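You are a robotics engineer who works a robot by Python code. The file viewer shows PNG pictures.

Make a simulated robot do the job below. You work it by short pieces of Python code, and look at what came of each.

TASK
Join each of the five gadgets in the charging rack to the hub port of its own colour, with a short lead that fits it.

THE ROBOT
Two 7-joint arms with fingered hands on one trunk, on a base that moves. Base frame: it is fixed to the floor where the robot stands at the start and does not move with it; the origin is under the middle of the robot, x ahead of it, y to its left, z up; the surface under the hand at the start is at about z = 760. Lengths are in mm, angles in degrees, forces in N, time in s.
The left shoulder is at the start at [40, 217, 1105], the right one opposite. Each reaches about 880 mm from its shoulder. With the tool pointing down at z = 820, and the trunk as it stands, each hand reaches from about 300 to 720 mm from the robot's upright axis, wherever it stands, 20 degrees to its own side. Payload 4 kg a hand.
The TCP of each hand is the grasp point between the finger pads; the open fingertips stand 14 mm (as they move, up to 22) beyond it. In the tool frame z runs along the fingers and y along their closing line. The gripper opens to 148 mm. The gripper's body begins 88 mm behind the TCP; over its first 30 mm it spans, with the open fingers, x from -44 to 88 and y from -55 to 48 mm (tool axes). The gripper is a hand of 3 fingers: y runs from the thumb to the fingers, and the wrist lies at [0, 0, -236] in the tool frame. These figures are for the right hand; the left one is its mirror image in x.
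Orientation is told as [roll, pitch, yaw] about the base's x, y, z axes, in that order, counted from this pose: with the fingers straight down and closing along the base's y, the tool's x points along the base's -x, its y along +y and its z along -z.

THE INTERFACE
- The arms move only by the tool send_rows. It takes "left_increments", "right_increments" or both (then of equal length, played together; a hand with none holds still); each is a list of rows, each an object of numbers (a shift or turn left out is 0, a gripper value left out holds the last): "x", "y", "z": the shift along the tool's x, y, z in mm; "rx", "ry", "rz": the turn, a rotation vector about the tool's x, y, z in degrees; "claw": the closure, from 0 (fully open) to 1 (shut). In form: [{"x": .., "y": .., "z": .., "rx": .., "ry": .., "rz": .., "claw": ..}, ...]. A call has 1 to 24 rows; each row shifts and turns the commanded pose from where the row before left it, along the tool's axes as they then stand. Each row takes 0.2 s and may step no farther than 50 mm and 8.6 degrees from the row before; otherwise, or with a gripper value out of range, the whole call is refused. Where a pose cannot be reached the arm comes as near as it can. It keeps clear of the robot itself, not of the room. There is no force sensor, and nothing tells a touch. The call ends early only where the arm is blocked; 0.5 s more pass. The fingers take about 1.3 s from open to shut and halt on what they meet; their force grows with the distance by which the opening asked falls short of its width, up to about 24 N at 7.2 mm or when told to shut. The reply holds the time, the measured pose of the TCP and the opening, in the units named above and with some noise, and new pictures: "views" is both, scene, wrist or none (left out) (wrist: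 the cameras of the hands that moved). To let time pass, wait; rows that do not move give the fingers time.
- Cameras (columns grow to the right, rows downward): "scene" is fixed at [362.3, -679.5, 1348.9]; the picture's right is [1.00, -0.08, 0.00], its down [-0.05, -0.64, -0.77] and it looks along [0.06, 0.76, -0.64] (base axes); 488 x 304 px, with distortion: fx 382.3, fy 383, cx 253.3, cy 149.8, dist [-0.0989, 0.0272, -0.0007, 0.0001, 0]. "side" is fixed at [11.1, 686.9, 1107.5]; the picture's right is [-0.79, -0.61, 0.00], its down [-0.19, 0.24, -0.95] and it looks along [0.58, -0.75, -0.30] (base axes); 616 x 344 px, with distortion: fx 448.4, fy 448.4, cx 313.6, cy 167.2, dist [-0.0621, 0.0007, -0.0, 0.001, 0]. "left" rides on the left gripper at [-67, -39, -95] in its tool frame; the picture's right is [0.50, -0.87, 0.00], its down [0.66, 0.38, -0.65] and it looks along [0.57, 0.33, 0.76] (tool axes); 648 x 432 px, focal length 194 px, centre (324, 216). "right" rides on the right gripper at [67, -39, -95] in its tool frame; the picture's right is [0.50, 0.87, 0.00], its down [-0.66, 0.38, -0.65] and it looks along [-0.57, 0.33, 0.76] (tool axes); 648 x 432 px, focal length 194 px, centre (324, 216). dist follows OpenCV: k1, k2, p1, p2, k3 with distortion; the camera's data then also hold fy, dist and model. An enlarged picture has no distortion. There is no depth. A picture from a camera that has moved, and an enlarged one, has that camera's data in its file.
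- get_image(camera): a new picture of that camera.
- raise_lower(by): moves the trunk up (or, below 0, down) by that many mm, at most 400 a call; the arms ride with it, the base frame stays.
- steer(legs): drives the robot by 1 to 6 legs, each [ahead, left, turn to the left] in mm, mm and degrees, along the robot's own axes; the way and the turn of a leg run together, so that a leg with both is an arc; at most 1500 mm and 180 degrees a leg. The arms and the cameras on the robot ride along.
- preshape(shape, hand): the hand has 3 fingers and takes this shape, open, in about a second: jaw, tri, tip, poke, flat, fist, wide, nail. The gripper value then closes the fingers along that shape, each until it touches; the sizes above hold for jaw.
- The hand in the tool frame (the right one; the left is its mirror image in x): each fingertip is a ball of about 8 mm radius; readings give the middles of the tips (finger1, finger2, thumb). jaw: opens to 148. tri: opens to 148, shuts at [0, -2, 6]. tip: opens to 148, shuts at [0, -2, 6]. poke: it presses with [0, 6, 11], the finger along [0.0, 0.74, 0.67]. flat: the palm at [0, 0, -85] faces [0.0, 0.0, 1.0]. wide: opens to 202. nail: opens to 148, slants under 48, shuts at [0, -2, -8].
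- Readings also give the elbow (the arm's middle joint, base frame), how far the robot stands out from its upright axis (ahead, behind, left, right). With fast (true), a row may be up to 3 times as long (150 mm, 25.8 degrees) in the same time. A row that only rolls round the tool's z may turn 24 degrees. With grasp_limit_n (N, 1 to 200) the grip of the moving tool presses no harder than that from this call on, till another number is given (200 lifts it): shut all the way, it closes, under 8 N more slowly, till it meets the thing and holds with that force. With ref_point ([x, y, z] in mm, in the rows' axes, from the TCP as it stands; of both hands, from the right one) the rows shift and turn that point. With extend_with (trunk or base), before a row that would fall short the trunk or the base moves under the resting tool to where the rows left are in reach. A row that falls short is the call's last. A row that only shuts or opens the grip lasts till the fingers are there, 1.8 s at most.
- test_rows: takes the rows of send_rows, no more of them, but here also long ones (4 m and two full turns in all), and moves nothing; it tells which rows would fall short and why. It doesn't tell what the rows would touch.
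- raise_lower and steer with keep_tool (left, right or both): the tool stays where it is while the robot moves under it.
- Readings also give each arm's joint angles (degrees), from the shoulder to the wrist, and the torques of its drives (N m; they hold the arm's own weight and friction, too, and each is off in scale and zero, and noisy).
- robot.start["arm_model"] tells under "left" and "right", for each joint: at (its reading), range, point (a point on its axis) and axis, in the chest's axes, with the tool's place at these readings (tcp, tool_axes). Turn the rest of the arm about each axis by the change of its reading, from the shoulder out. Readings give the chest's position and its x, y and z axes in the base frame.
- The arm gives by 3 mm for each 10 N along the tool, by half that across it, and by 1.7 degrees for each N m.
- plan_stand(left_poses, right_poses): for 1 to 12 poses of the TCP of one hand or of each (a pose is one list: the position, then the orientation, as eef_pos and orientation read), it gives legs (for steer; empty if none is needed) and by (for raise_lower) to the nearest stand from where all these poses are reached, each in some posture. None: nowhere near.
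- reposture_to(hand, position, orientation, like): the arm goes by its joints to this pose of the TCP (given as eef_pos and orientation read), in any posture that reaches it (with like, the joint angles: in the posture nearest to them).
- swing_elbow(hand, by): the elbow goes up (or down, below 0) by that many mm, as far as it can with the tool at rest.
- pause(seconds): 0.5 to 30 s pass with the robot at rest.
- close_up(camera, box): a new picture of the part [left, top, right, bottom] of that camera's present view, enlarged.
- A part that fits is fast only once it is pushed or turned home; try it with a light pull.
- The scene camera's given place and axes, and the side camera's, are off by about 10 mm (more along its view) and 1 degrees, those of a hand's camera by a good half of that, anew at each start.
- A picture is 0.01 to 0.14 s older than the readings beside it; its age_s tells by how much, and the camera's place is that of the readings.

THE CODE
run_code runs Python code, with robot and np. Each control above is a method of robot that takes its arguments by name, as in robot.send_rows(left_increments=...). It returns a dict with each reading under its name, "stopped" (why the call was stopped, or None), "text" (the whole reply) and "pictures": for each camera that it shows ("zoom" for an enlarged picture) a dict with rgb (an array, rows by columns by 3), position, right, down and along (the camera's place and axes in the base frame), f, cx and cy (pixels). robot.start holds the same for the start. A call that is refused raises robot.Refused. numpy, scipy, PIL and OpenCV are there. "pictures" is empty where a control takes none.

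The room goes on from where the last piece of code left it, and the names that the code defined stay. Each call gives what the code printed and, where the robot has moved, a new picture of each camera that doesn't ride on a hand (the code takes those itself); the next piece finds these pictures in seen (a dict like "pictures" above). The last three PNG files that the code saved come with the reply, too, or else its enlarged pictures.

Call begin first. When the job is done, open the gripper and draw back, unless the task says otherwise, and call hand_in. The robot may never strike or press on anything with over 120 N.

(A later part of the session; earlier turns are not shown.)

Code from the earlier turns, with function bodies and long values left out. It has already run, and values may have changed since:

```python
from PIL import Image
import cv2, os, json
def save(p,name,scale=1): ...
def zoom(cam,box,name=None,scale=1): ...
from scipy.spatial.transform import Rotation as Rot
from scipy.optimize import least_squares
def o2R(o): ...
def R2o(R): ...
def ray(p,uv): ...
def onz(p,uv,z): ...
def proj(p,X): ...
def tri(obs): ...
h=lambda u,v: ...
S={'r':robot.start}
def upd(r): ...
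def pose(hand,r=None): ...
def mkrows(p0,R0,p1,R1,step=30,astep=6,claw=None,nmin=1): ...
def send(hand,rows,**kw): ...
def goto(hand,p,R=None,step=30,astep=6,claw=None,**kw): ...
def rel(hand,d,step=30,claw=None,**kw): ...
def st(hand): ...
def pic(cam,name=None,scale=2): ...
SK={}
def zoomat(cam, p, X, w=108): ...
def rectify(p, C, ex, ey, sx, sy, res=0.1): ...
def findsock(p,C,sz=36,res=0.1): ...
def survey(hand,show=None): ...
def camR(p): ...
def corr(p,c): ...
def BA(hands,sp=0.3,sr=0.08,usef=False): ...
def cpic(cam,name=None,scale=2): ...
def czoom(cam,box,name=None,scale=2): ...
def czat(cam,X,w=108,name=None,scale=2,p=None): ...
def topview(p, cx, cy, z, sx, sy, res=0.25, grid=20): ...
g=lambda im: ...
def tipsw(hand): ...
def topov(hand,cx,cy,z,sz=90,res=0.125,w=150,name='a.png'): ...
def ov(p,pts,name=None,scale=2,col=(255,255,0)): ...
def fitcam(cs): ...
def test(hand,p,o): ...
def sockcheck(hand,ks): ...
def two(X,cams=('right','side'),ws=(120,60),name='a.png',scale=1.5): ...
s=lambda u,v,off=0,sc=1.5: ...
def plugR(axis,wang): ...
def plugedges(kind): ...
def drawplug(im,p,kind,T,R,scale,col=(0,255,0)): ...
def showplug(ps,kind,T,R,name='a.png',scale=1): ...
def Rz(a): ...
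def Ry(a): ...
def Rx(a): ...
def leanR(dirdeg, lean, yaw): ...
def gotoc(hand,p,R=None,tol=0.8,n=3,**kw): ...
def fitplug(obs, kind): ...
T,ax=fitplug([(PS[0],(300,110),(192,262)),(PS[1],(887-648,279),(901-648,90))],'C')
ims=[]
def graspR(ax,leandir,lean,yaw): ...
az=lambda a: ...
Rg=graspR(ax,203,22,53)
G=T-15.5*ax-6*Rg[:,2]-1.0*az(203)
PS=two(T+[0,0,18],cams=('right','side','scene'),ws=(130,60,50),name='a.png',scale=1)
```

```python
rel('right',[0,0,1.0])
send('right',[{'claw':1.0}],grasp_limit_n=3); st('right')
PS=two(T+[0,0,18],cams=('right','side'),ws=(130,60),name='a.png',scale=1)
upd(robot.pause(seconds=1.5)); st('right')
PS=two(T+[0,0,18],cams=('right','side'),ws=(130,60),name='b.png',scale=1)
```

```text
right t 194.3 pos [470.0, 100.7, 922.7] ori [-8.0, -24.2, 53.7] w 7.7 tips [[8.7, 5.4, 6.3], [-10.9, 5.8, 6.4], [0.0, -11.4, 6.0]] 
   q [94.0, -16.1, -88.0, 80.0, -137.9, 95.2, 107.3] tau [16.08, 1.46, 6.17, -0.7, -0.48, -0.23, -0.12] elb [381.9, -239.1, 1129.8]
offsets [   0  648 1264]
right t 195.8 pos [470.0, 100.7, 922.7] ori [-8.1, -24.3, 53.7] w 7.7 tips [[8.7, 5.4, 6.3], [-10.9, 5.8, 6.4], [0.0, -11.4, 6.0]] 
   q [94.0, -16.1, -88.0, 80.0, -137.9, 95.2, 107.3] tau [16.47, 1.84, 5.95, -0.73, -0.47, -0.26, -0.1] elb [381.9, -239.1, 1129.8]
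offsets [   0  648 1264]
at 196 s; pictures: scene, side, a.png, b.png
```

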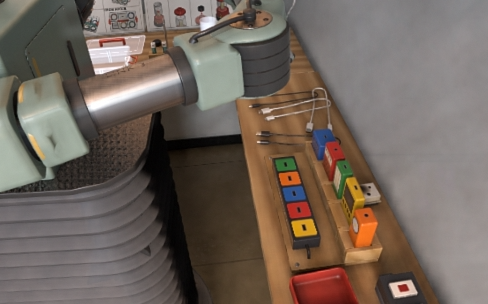

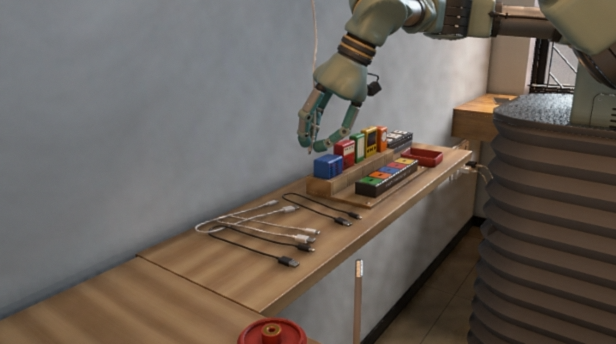

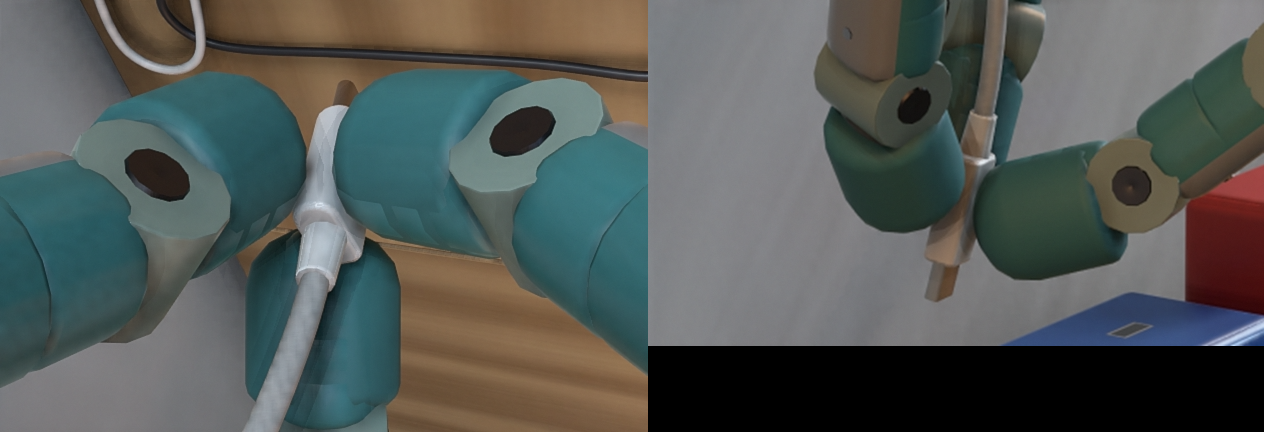

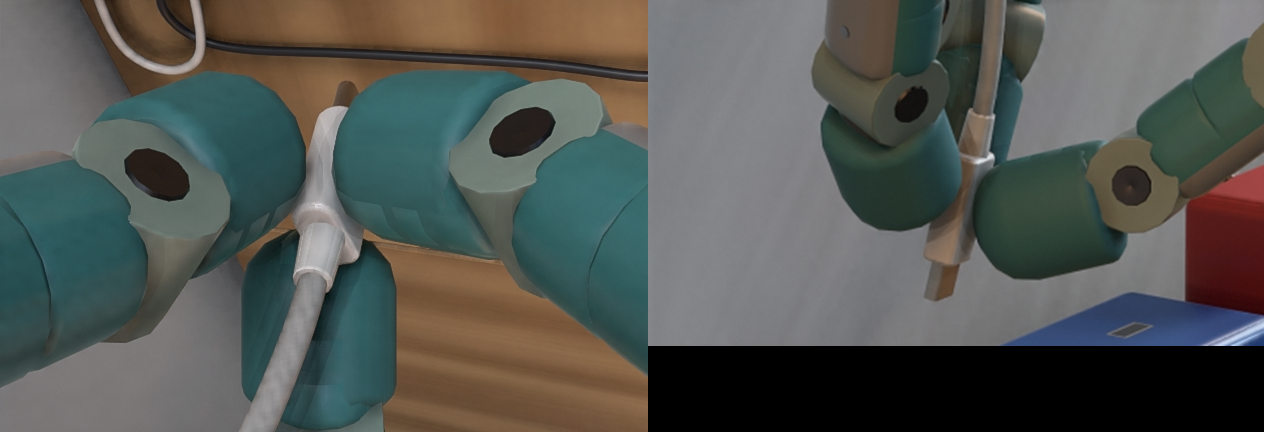

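```python
send('right',[{'claw':1.0},{},{}],grasp_limit_n=8); st('right')
send('right',[{'claw':1.0},{},{}],grasp_limit_n=16); st('right')
PS=two(T+[0,0,14],cams=('right','side'),ws=(108,50),name='a.png',scale=1.5)
```

```text
right t 196.5 pos [470.0, 100.7, 922.7] ori [-8.0, -24.3, 53.7] w 7.4 tips [[7.8, 4.8, 5.8], [-10.7, 6.5, 5.6], [0.0, -10.3, 4.6]] 
   q [94.0, -16.1, -88.0, 80.0, -137.9, 95.2, 107.3] tau [16.05, 1.51, 6.5, -0.29, -0.49, -0.28, -0.15] elb [381.9, -239.1, 1129.8]
right t 197.3 pos [470.0, 100.7, 922.7] ori [-8.0, -24.3, 53.7] w 7.5 tips [[7.8, 4.8, 5.8], [-10.3, 4.3, 3.9], [0.0, -10.3, 4.6]] 
   q [94.0, -16.1, -88.0, 80.0, -137.9, 95.2, 107.3] tau [16.03, 1.46, 6.35, -1.16, -0.46, -0.27, -0.1] elb [381.9, -239.1, 1129.8]
offsets [   0  972 1896]
at 197 s; pictures: scene, side, a.png
```

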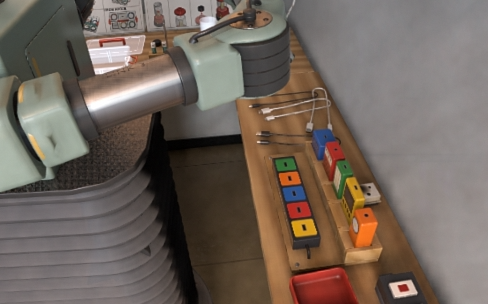

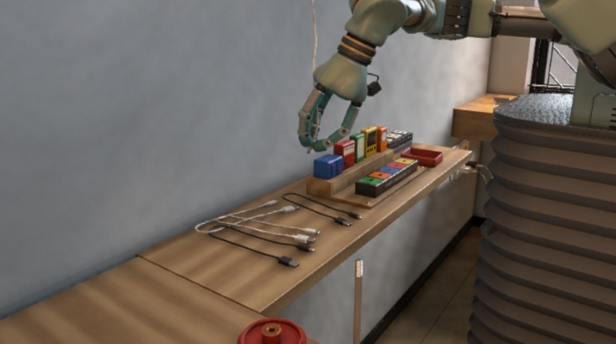

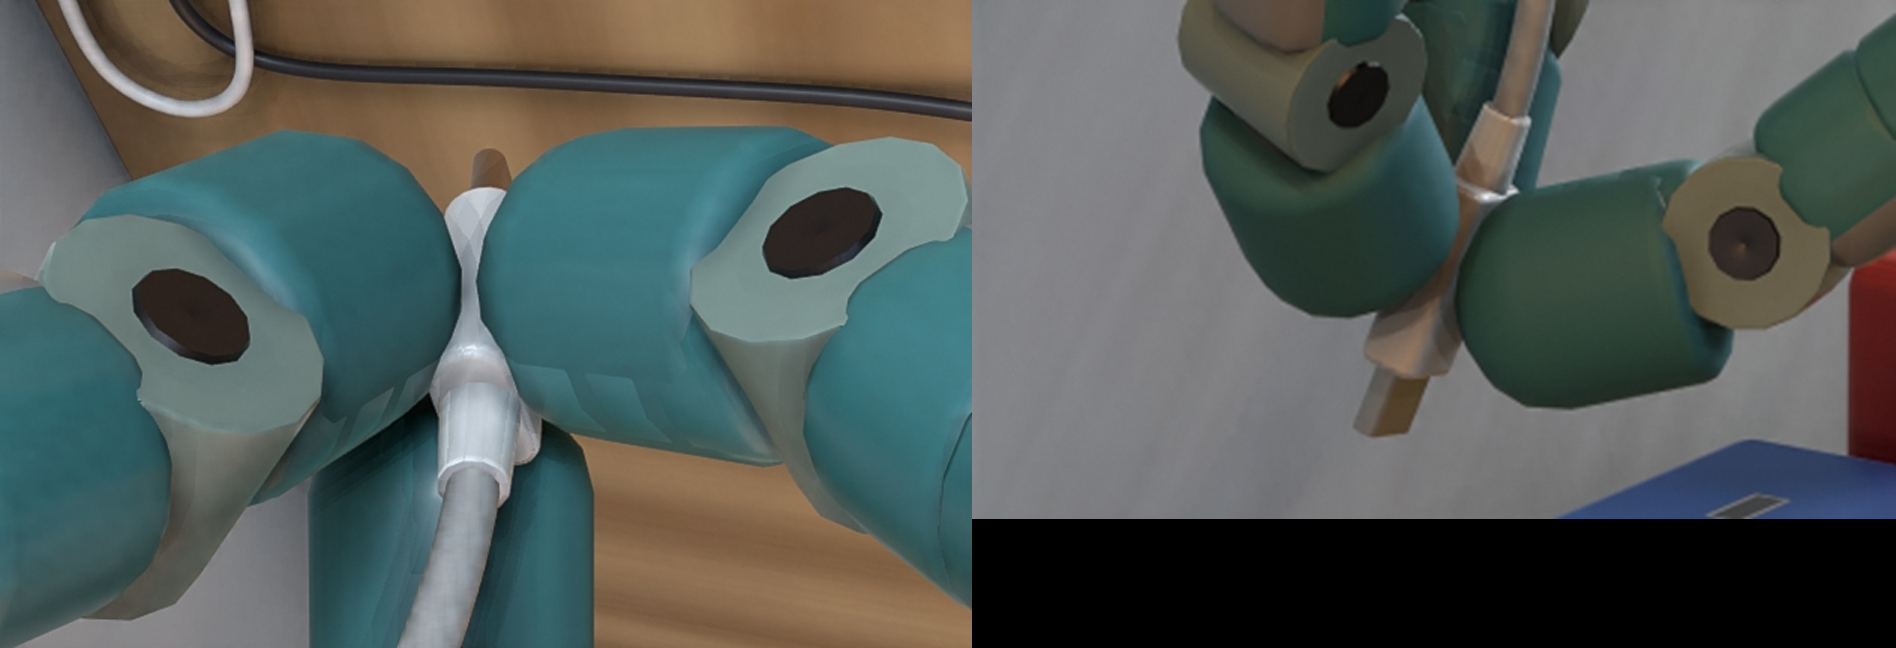

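```python
def fitpose(cs,T0,R0,sT=20,sR=30):
    def mk(x): return T0+x[:3],Rot.from_rotvec(x[3:],degrees=True).as_matrix()@R0
    def f(x):
        T,R=mk(x); r=[]
        for p,uv,m in cs:
            Xw=T+R@np.array(m,float); r+=list((proj(p,Xw)-uv)*np.linalg.norm(Xw-p['position'])/p['f']/0.3)
        return np.r_[r,x[:3]/sT,x[3:]/sR]
    s_=least_squares(f,np.zeros(6)); print('res mm',s_.fun[:-6]*0.3); return mk(s_.x)
cs=[(PS[1],s(1355,428,972),(4.15,1.25,0)),(PS[1],s(1373,436,972),(4.15,-1.25,0)),(PS[1],s(1411,432,972),(-4.15,-1.25,0)),(PS[1],s(1507,111,972),(0,0,-32.3)),(PS[0],s(489,150),(-4.15,0,0)),(PS[0],s(473,483),(0,0,-32.3))]
T,R=fitpose(cs,T,plugR([0.3,0.1,-1],90))
tp,tR=pose('right'); HT=tR.T@(T-tp); HR=tR.T@R; print(T,'in hand',HT,'\n',HR, 'tilt',np.degrees(np.arccos(HR[2,2])))
showplug(PS,'C',T,R,scale=1.5)
```

```text
res mm [-0.24 -0.16  0.21  0.14 -0.07 -0.12 -0.04 -0.    0.12 -0.08  0.03 -0.04]
[476.82 106.13 899.86] in hand [ 1.73  1.12 24.36] 
 [[-0.64 -0.77  0.05]
 [ 0.77 -0.63  0.07]
 [-0.02  0.09  1.  ]] tilt 5.166446888612108
at 197 s; pictures: a.png
```

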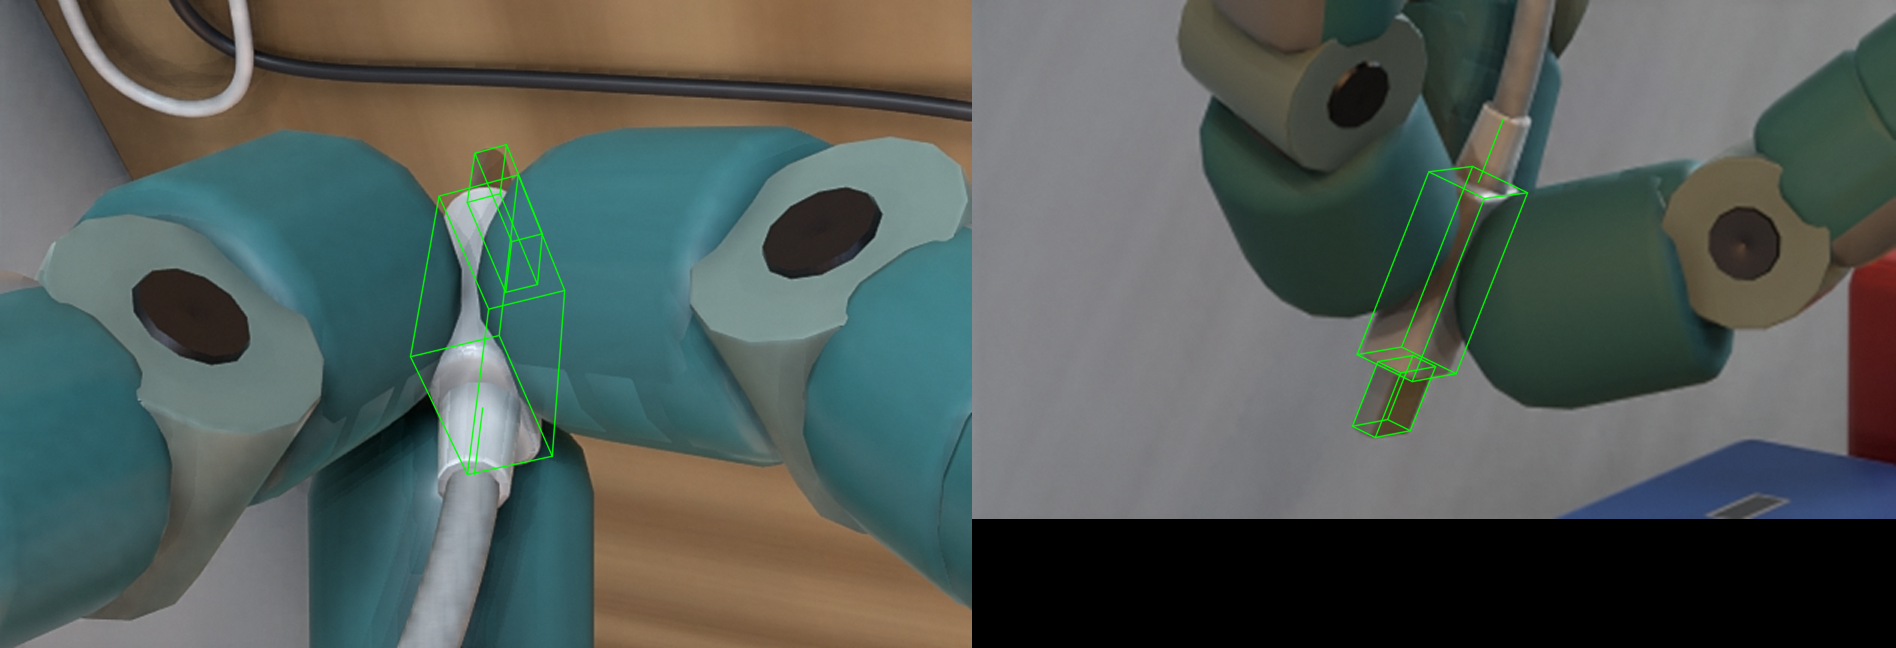

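```python
def goto2(pl,Rl,pr,Rr,step=15,astep=4,**kw):
    A=[]
    for hand,p,R in(('left',pl,Rl),('right',pr,Rr)):
        p0,R0=pose(hand); p=p0 if p is None else np.array(p,float); R=R0 if R is None else np.asarray(R,float)
        if R.shape==(3,): R=o2R(R)
        A.append((p0,R0,p,R))
    n=max(len(mkrows(*a,step,astep)) for a in A)
    rl,rr=[mkrows(*a,1e9,1e9,nmin=n) for a in A]
    for i in range(0,n,24):
        r=upd(robot.send_rows(left_increments=rl[i:i+24],right_increments=rr[i:i+24],**kw))
        if r.get('stopped'): break
    return r
SA=92.75
def insR(HR,flip=0): return plugR([0,0,-1],SA+flip)@HR.T
Ri=insR(HR); print(R2o(Ri))
goto2([519,131,1190],None,[470,-40,965],None); st('right')
tgt=SK['gY']+[0,0,30]-Ri@HT
goto2([510,10,1100],[0,0,190],tgt,Ri); st('left');st('right')
gotoc('right',SK['gY']+[0,0,8]-Ri@HT,Ri,step=6); st('right')
PS=two(SK['gY']+[0,0,8],cams=('right','side'),ws=(108,40),name='a.png',scale=1.5)
```

```text
[-4.21 -3.   42.32]
right t 200.7 pos [471.1, -39.4, 966.7] ori [-8.3, -23.9, 53.8] w 7.0 tips [[9.5, 4.0, 5.5], [-6.6, 4.6, 3.5], [0.5, -9.0, 4.4]] 
   q [98.6, 5.7, -84.9, 105.5, -134.5, 100.2, 108.1] tau [16.53, 1.45, 6.39, -0.94, -0.51, -0.16, -0.13] elb [402.1, -376.2, 1162.2]
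left t 205.1 pos [510.3, 10.1, 1100.2] ori [-0.2, -0.2, -169.9] w 17.5 tips [[-14.0, 8.2, -7.7], [15.6, 7.6, -7.9], [-0.4, -18.2, -8.1]] 
   q [114.6, 29.3, -86.0, 83.5, -122.4, 138.0, 105.7] tau [14.82, 0.65, 6.15, -1.6, 0.17, 0.25, -0.01] elb [338.4, 218.2, 1244.1]
right t 205.1 pos [561.6, -239.9, 922.7] ori [-4.4, -3.3, 42.4] w 7.7 tips [[8.2, 4.5, 4.8], [-8.4, 5.8, 3.7], [0.0, -9.0, 3.5]] 
   q [99.4, 21.2, -94.7, 86.0, -120.5, 106.4, 78.3] tau [18.57, 0.43, 6.12, -1.35, -0.31, -0.04, -0.15] elb [387.3, -471.1, 1159.3]
right t 208.9 pos [562.1, -236.5, 902.6] ori [-4.6, -3.2, 42.5] w 6.8 tips [[8.2, 4.5, 4.8], [-8.2, 4.3, 4.1], [-1.0, -8.3, 5.3]] 
   q [97.3, 20.8, -95.1, 86.0, -121.6, 104.8, 79.6] tau [19.15, 0.79, 5.62, -1.43, -0.26, 0.15, -0.2] elb [388.6, -472.7, 1146.5]
offsets [   0  972 1896]
at 209 s; pictures: scene, side, a.png
```

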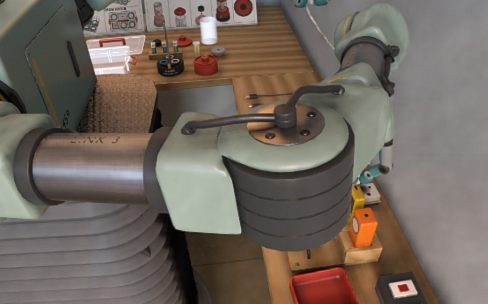

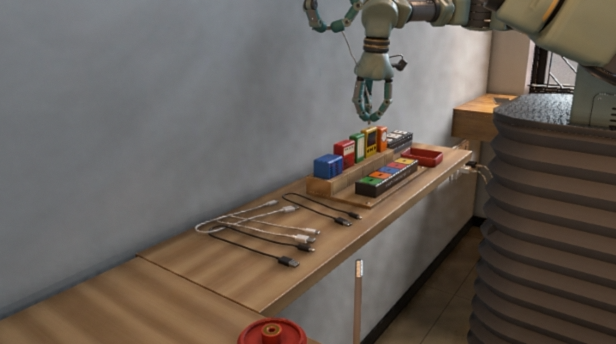

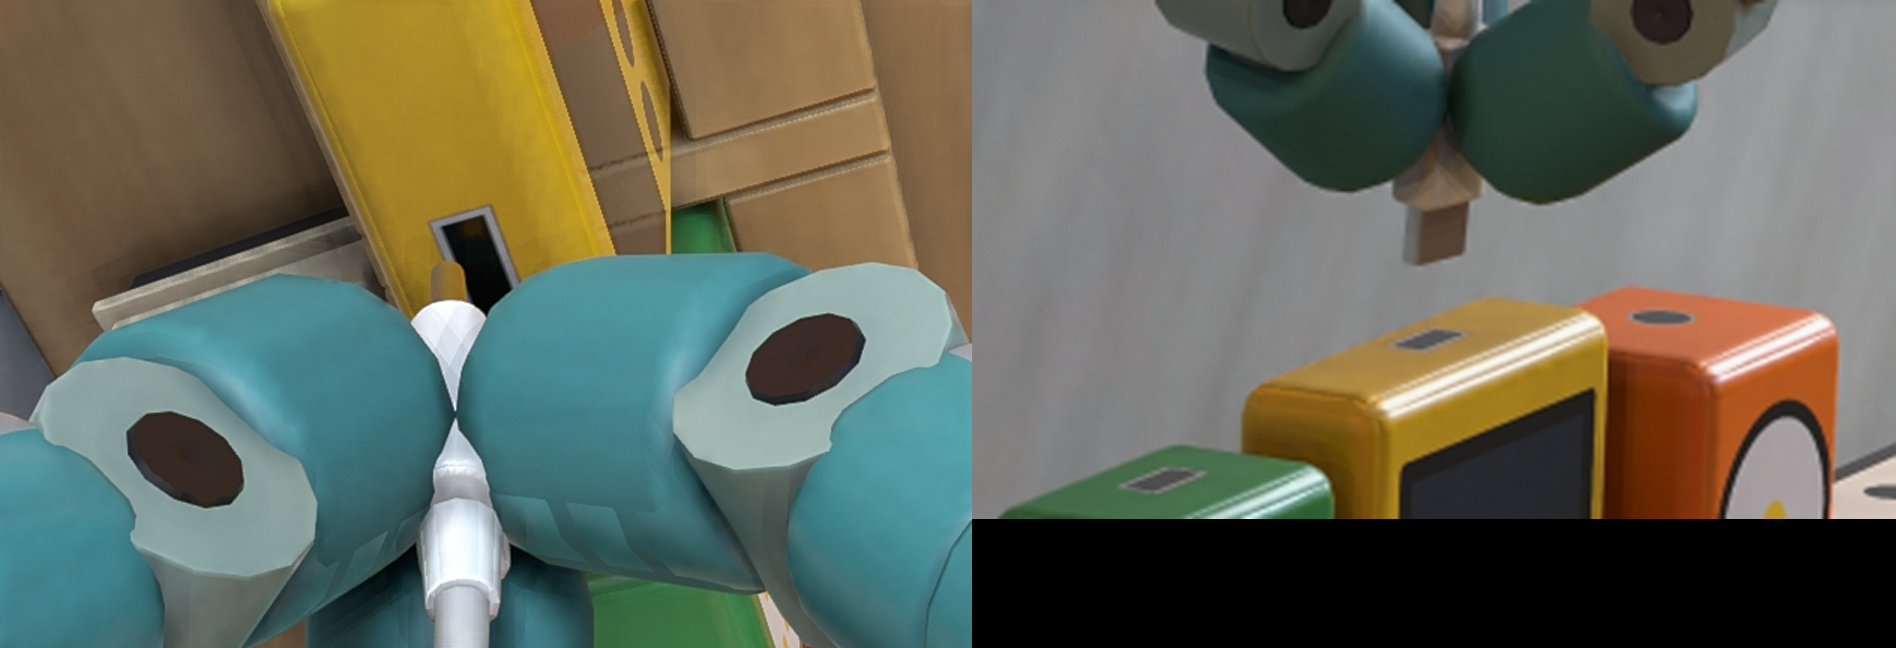

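```python
SU=az(SA); SV=az(SA-90)   # socket long axis (+y-ish), short axis (+x-ish)
def sk(k,a=0,b=0): return SK[k]+a*SU+b*SV
def align(p,cs):
    def f(x): 
        q=corr(p,np.r_[x,0,0,0,0]); return np.concatenate([proj(q,X)-uv for uv,X in cs])
    r=least_squares(f,np.zeros(2)); print('align',r.x,'res px',r.fun); return corr(p,np.r_[r.x,0,0,0,0])
def report(T,R,k):
    d=T-SK[k]; ax=R[:,2]; tw=(np.degrees(np.arctan2(R[1,0],R[0,0]))-SA+90)%180-90
    print('tip off: along(y) %.2f across(x) %.2f up %.2f | axis lean y %.1f x %.1f | twist %.1f'%(d@SU,d@SV,d[2],np.degrees(ax@SU),np.degrees(ax@SV),tw))
a=align(PS[0],[(s(430,223),sk('gY',-5.5,2.5)),(s(491,205),sk('gY',-5.5,-2.5))]); b=align(PS[1],[(s(1429,340,972),sk('gY'))])
cs=[(b,s(1403,260,972),(4.15,1.25,0)),(b,s(1416,265,972),(4.15,-1.25,0)),(b,s(1465,257,972),(-4.15,-1.25,0)),(b,s(1468,203,972),(-4.15,-1.25,-6.6)),(b,s(1457,35,972),(0,0,-25.1)),(a,s(447,262),(-4.15,0,0)),(a,s(462,596),(0,0,-32.3))]
tp,tR=pose('right')
T,R=fitpose(cs,tp+tR@HT,tR@HR); report(T,R,'gY')
showplug([a,b],'C',T,R,scale=1.5)
```

```text
align [ 0.55 -0.38] res px [ 0.3  -0.39 -0.3   0.38]
align [-0.12 -0.36] res px [-0. -0.]
res mm [-0.43  0.29  0.09  0.37  0.06 -0.09  0.46 -0.57  0.04  0.09 -0.09  0.27 -0.07 -0.13]
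tip off: along(y) -1.98 across(x) 0.95 up 8.46 | axis lean y -1.4 x 5.7 | twist -11.0
at 209 s; pictures: a.png
```

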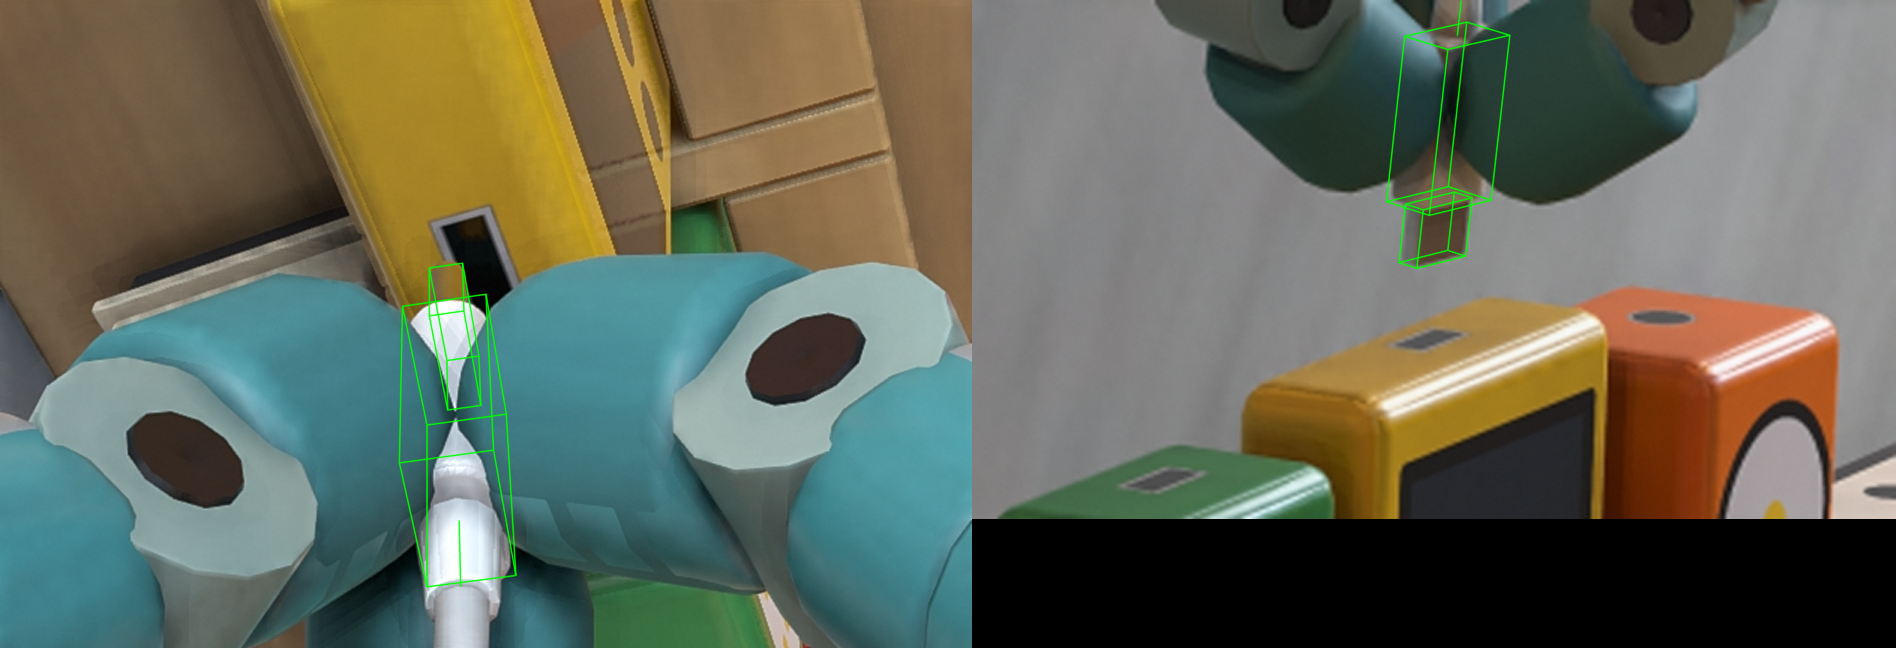

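```python
def sethand(hand,T,R):
    global HT,HR
    tp,tR=pose(hand); HT=tR.T@(T-tp); HR=tR.T@R; print('in hand',HT,'axis',HR[:,2],'width az %.1f'%np.degrees(np.arctan2(HR[1,0],HR[0,0])))
sethand('right',T,R)
Ri=insR(HR); print(R2o(Ri))
gotoc('right',SK['gY']+[0,0,7]-Ri@HT,Ri,step=3,astep=3,grasp_limit_n=12); st('right')
goto('left',[450,-60,1000],[0,0,185],step=12); st('left')
cpic('left','b.png',1.5)
PS=two(SK['gY']+[0,0,8],cams=('right','side','left'),ws=(108,40,60),name='a.png',scale=1)
```

```text
in hand [ 2.66 -2.01 25.5 ] axis [-0.01 -0.    1.  ] width az 140.6
[ 0.08  0.32 53.32]
right t 212.9 pos [562.9, -234.0, 900.8] ori [0.3, 0.5, 53.2] w 7.1 tips [[8.6, 3.6, 4.2], [-7.9, 5.3, 5.0], [-1.0, -8.3, 5.3]] 
   q [98.0, 18.5, -96.7, 78.6, -115.5, 106.4, 62.3] tau [19.7, 0.6, 5.84, -1.83, -0.07, 0.25, -0.14] elb [392.9, -457.0, 1150.5]
left t 215.9 pos [449.5, -59.2, 999.2] ori [0.3, -0.2, -174.9] w 14.8 tips [[-12.4, 4.5, -8.3], [14.4, 9.8, -8.1], [0.2, -13.9, -8.9]] 
   q [98.0, 26.4, -75.6, 105.5, -126.7, 132.6, 128.1] tau [14.22, 1.23, 6.81, -1.4, 0.15, 0.18, -0.09] elb [373.7, 201.2, 1160.9]
offsets [   0  648 1264 1912]
at 216 s; pictures: scene, side, b.png, a.png
```

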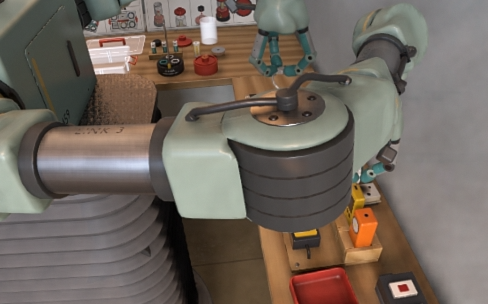

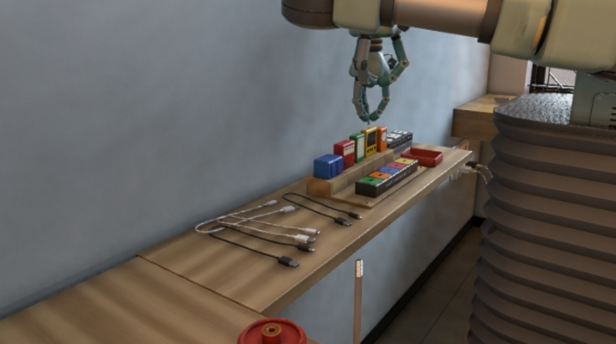

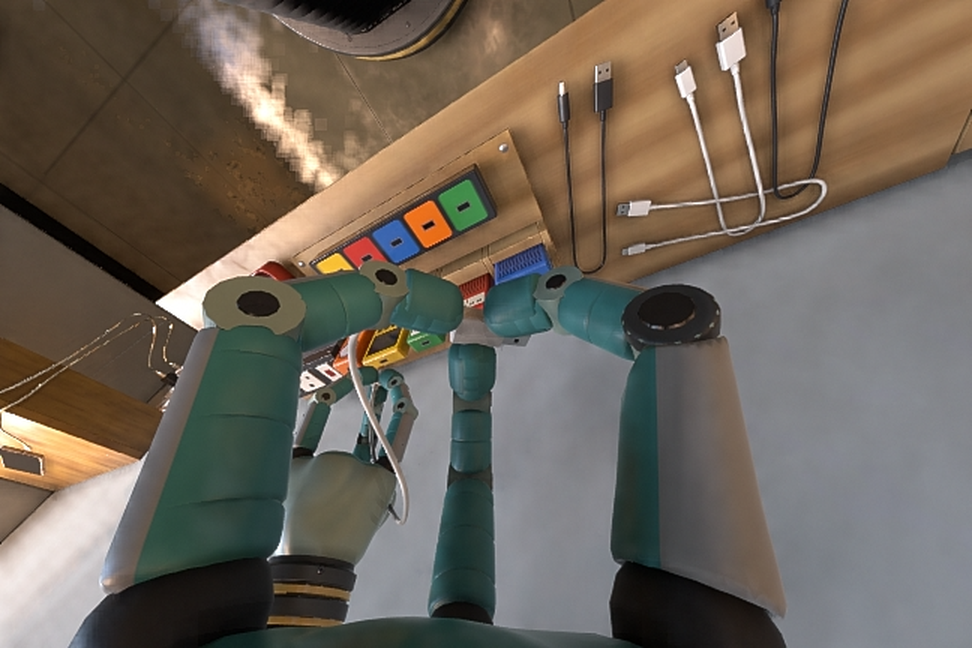

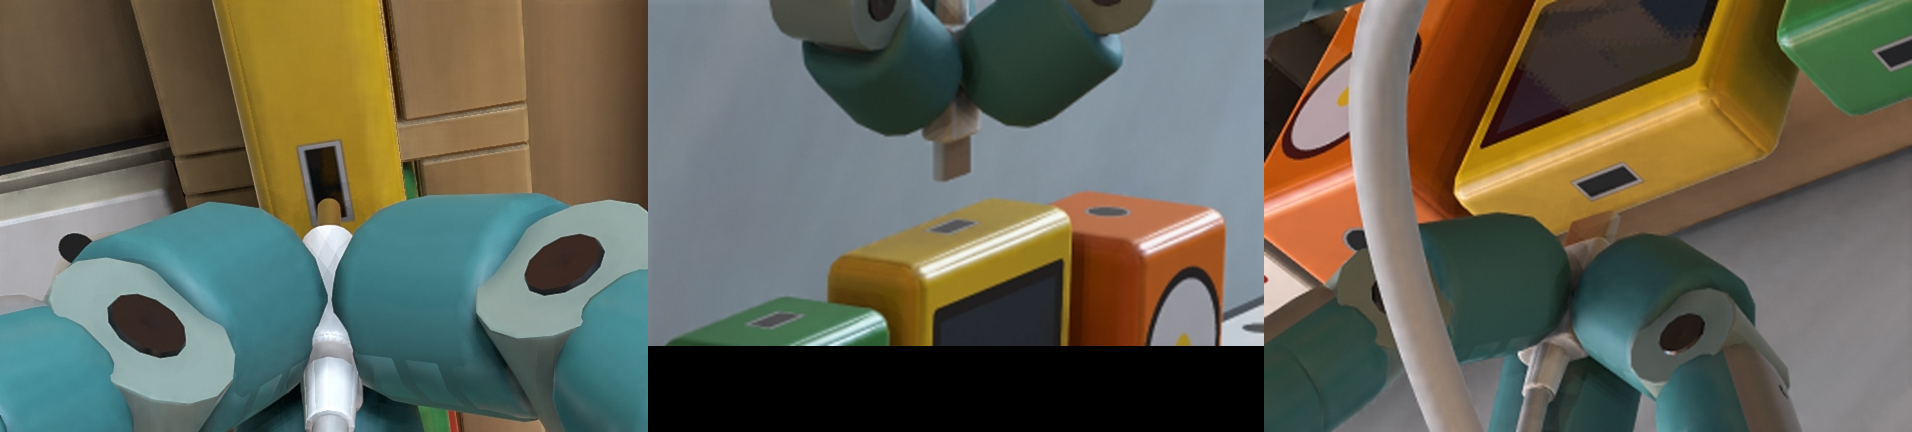

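```python
def crop(p,X,wmm,out=600):
    # virtual camera looking at X, world-up upright, covering wmm millimetres
    d=np.asarray(X,float)-p['position']; D=np.linalg.norm(d); al=d/D
    rt=np.cross(al,[0,0,1.]); rt/=np.linalg.norm(rt); dn=np.cross(al,rt)
    q=dict(position=np.array(p['position'],float),right=rt,down=dn,along=al,f=out*D/wmm,cx=out/2,cy=out/2)
    q['rgb']=rectify(p,X,rt,dn,wmm+1e-6,wmm+1e-6,wmm/out); return q
def views(X,cams,wmm=36,name='a.png',out=600,ov_=None):
    ps=[]
    for c in cams:
        p=cpic(c); D=np.linalg.norm(np.asarray(X)-p['position']); v=(np.asarray(X)-p['position'])/D; co=max(v@p['along'],0.3)
        w=max(wmm*p['f']/D/co**2*1.45*p['rgb'].shape[1]/p['rgb'].shape[0],p['rgb'].shape[1]/9)
        z=czat(c,X,min(w,p['rgb'].shape[1]),p=p)
        if z is None: z=p
        ps.append(crop(z,X,wmm,out))
    show(ps,name,ov_); return ps
def show(ps,name='a.png',ov_=None):
    ims=[]
    for p in ps:
        im=np.ascontiguousarray(p['rgb']).copy()
        if ov_: ov_(im,p)
        for t in range(0,im.shape[1],100):
            cv2.line(im,(t,0),(t,6),(0,255,255),1); cv2.line(im,(0,t),(6,t),(0,255,255),1)
        ims.append(im)
    Image.fromarray(np.hstack(ims)).save(name)
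V=views(SK['gY']+[0,0,10],('right','side','left'),40)
```

```text
at 216 s; pictures: a.png
```

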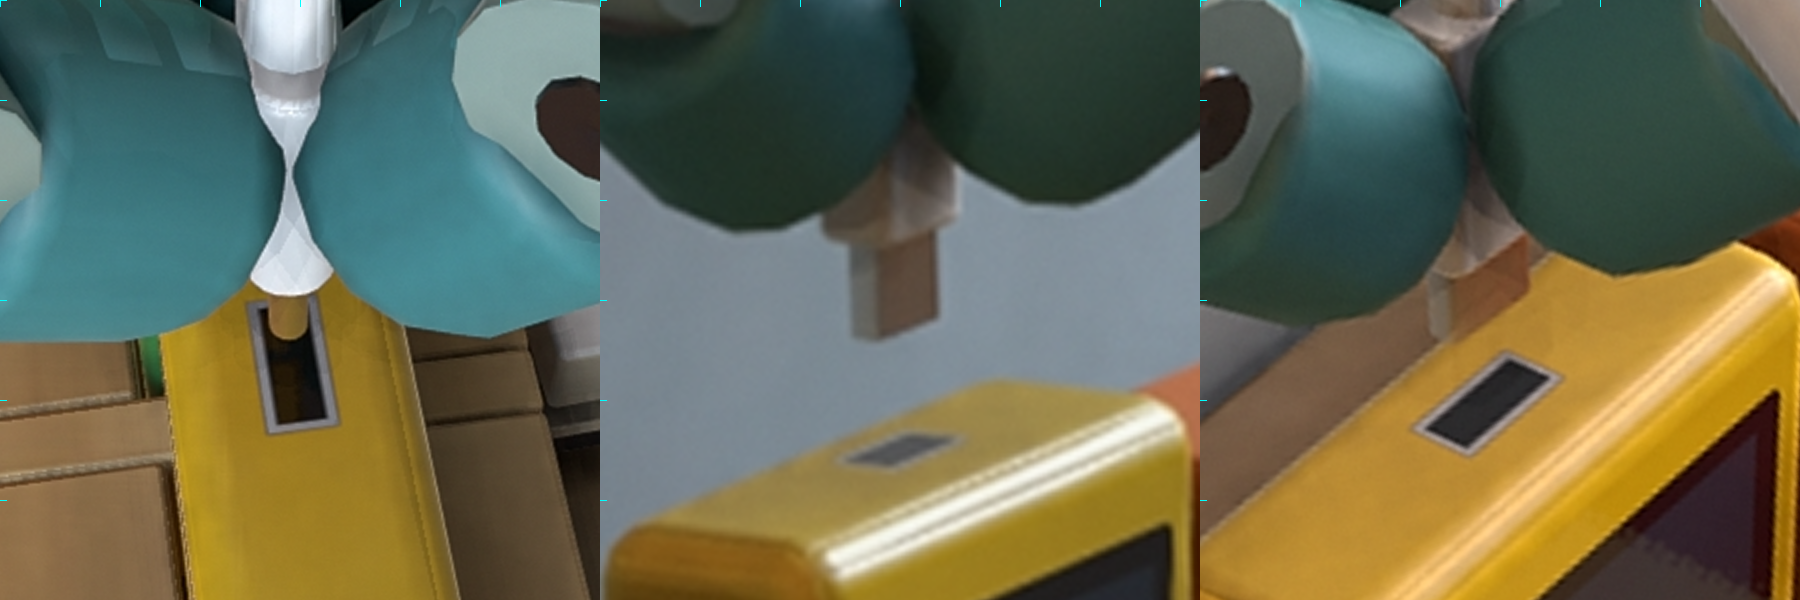

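```python
def U(u,v): return (u%600,v)
def measure(V,k,socks,pts,kind,hand,sR=10):
    A=[align(p,[(U(*uv),SK[k])]) if uv else p for p,uv in zip(V,socks)]
    tp,tR=pose(hand)
    cs=[(A[int(u//600)],U(u,v),m) for u,v,m in pts]
    T,R=fitpose(cs,tp+tR@HT,tR@HR,sR=sR); report(T,R,k)
    show(A,'a.png',lambda im,p:drawplug(im,p,kind,T,R,1)); return T,R
T,R=measure(V,'gY',[(293,363),(901,449),(1487,403)],[(289,340,(-4.15,0,0)),(854,335,(4,1.1,0)),(878,340,(4,-1.1,0)),(939,318,(-4,-1.1,0)),(1431,333,(4,1.1,0)),(1450,340,(4,-1.1,0)),(1529,291,(-4,-1.1,0)),(1455,14,(0,0,-25.1)),(287,112,(-5.25,0,-25.1))],'C','right')
```

```text
align [0.5  0.76] res px [-0. -0.]
align [-0.07 -0.18] res px [ 0. -0.]
align [0.88 0.97] res px [0. 0.]
res mm [ 0.13 -0.01 -0.32  0.29 -0.09  0.22  0.3  -0.2  -0.25  0.04  0.09  0.48  0.25 -0.2   0.49 -0.4   0.2  -0.36]
tip off: along(y) 0.94 across(x) -0.15 up 8.53 | axis lean y -3.3 x -0.5 | twist -5.9
at 216 s; pictures: a.png
```

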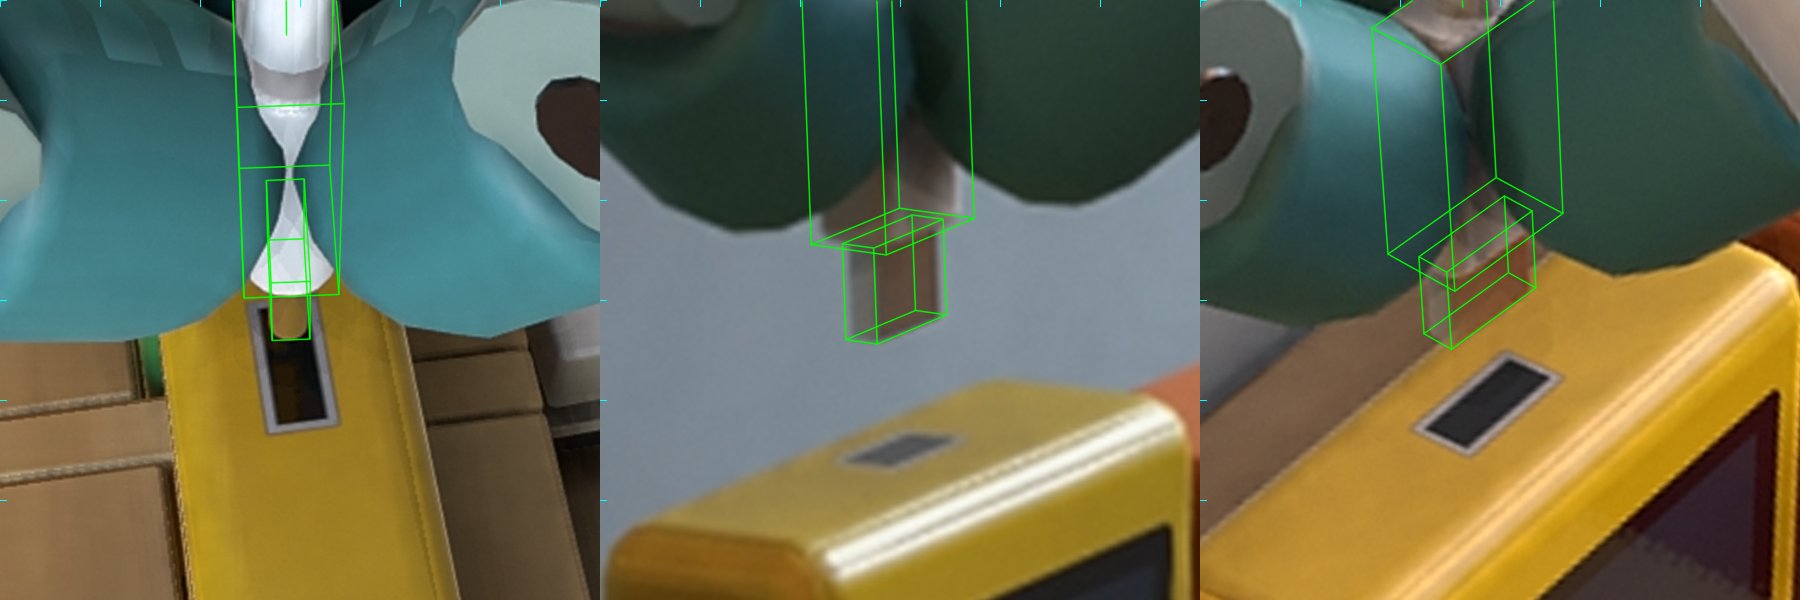

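```python
def nudge(hand,d,rv=(0,0,0),step=2,**kw):
    tp,tR=pose(hand); Q=Rot.from_rotvec(rv,degrees=True).as_matrix(); tip=tp+tR@HT
    R1=Q@tR; p1=tip+np.asarray(d,float)-R1@HT
    return send(hand,mkrows(tp,tR,p1,R1,step,2),**kw)
nudge('right',-0.9*SU+0.15*SV+[0,0,-6.5],(1.5,0,4)); st('right')
V=views(SK['gY']+[0,0,6],('right','side','left'),30)
```

```text
right t 217.3 pos [562.6, -235.6, 897.6] ori [1.0, -0.4, 57.4] w 7.0 tips [[8.6, 3.6, 4.2], [-7.7, 4.3, 5.1], [-0.2, -10.0, 4.6]] 
   q [97.1, 19.6, -96.4, 79.4, -114.9, 104.8, 58.8] tau [19.39, -0.08, 6.15, -1.45, -0.14, -0.03, -0.1] elb [389.9, -463.1, 1144.0]
at 217 s; pictures: scene, side, a.png
```

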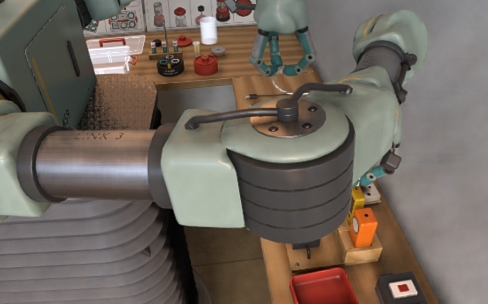

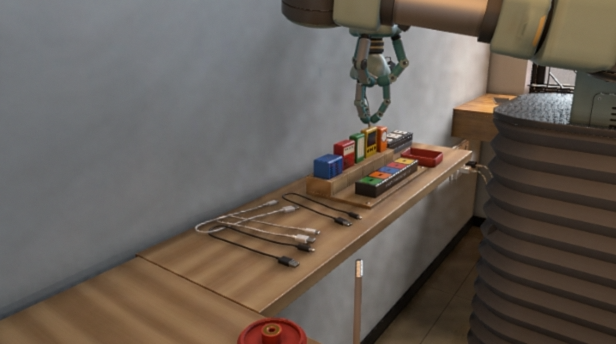

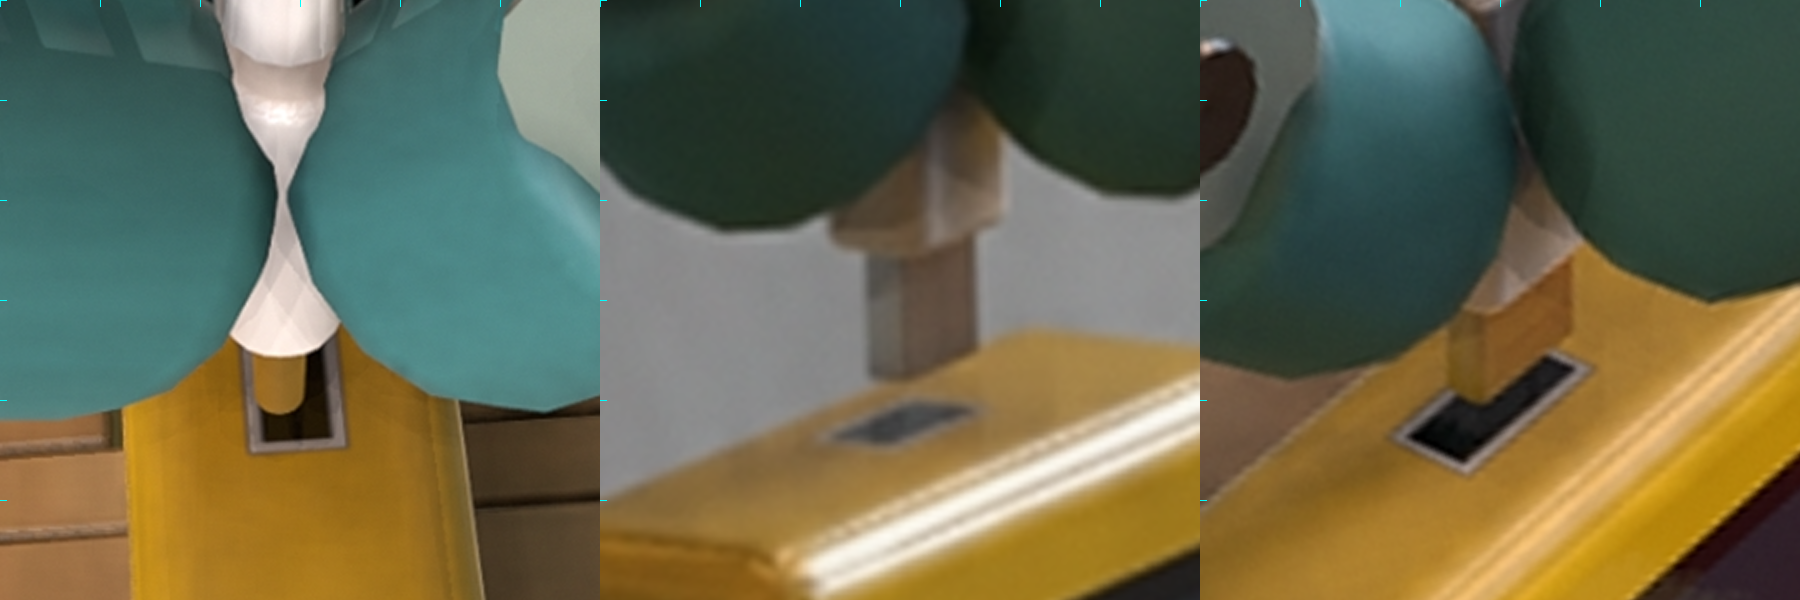

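```python
nudge('right',[0.8,0.55,-2.3]); st('right')
V=views(SK['gY']+[0,0,6],('right','side','left'),30)
```

```text
right t 218.3 pos [563.7, -235.2, 893.9] ori [1.0, -0.3, 57.3] w 6.7 tips [[8.6, 3.6, 4.2], [-7.7, 4.3, 5.1], [-0.2, -10.0, 4.6]] 
   q [96.9, 19.5, -96.5, 79.3, -115.1, 104.6, 58.9] tau [19.34, 0.5, 5.57, -1.18, -0.07, 0.24, -0.11] elb [393.7, -466.3, 1145.3]
at 218 s; pictures: scene, side, a.png
```

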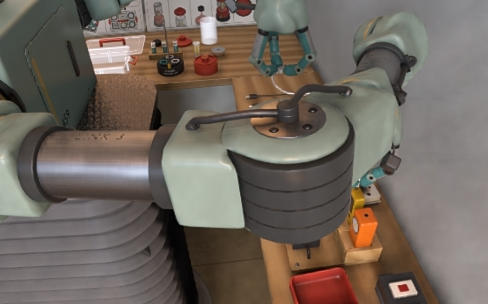

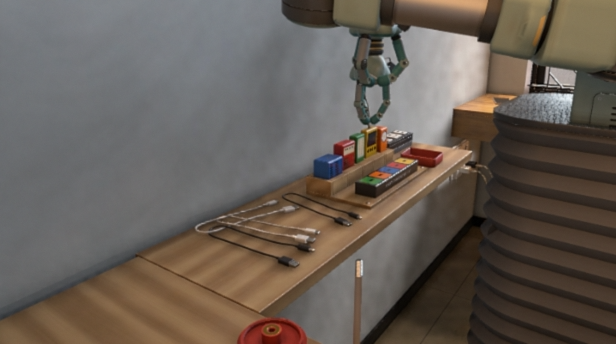

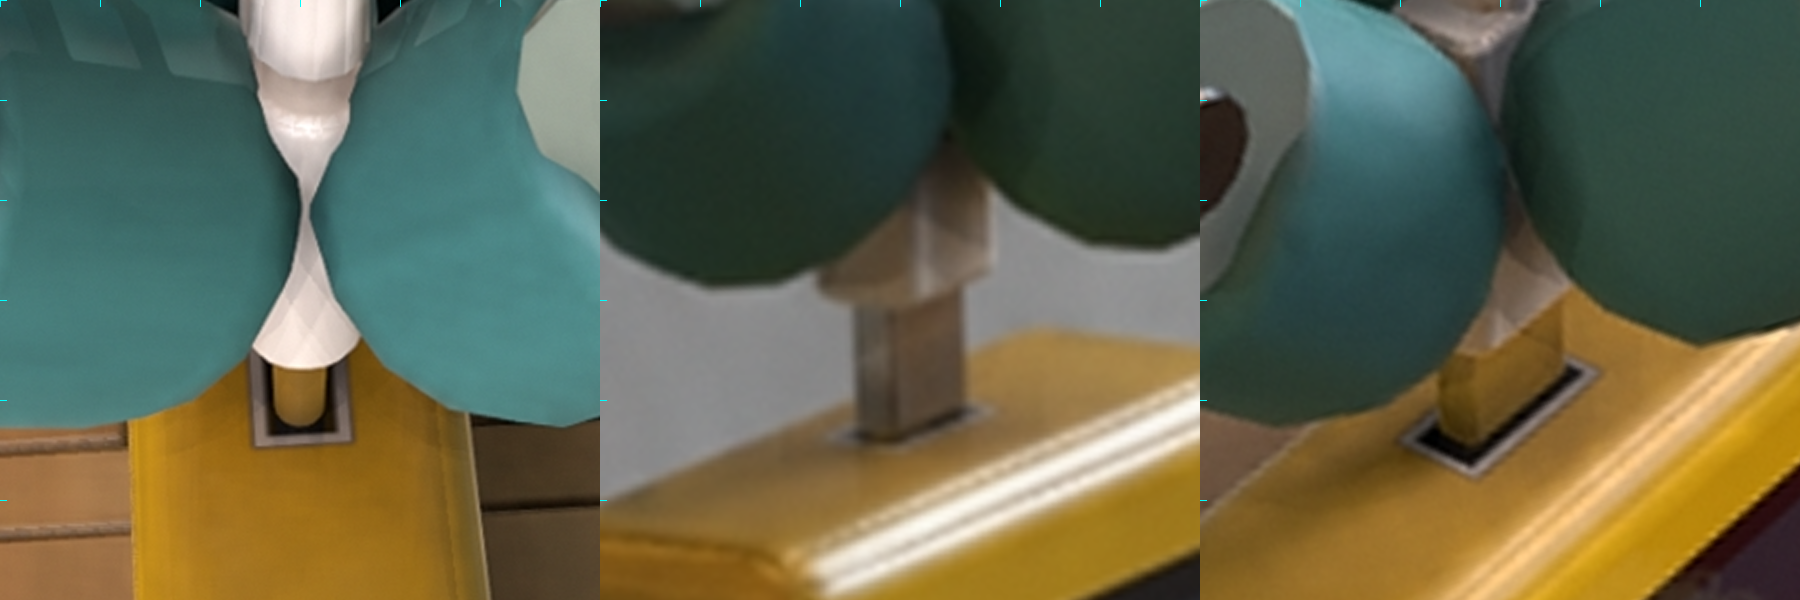

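```python
def brief(hand):
    r=S['r']; print(r[hand+'_eef_pos'],r[hand+'_orientation'],r[hand+'_gripper_width'],r[hand+'_joint torques'][:4],[t[2] for t in r[hand+'_fingertips']])
nudge('right',[0,0,-2.5],grasp_limit_n=18); brief('right')
V=views(SK['gY']+[0,0,6],('right','side','left'),30,'a.png',out=400)
for i in range(3): nudge('right',[0,0,-1.5]); brief('right')
V=views(SK['gY']+[0,0,6],('right','side','left'),30,'b.png')
```

```text
[562.8, -235.6, 892.3] [1.0, -0.3, 57.3] 7.5 [17.94, 0.35, 4.75, -1.85] [4.2, 3.4, 4.5]
[562.8, -235.8, 891.8] [0.8, -0.6, 57.4] 7.5 [17.34, 0.45, 4.18, -1.23] [4.2, 3.4, 4.5]
[562.9, -236.7, 891.9] [0.8, -0.6, 57.4] 7.6 [17.42, 0.89, 4.37, -1.64] [4.2, 4.4, 4.5]
[563.9, -235.5, 891.5] [0.8, -0.7, 57.4] 7.7 [15.42, 0.96, 3.06, -1.17] [4.2, 3.9, 4.5]
at 222 s; pictures: scene, side, a.png, b.png
```

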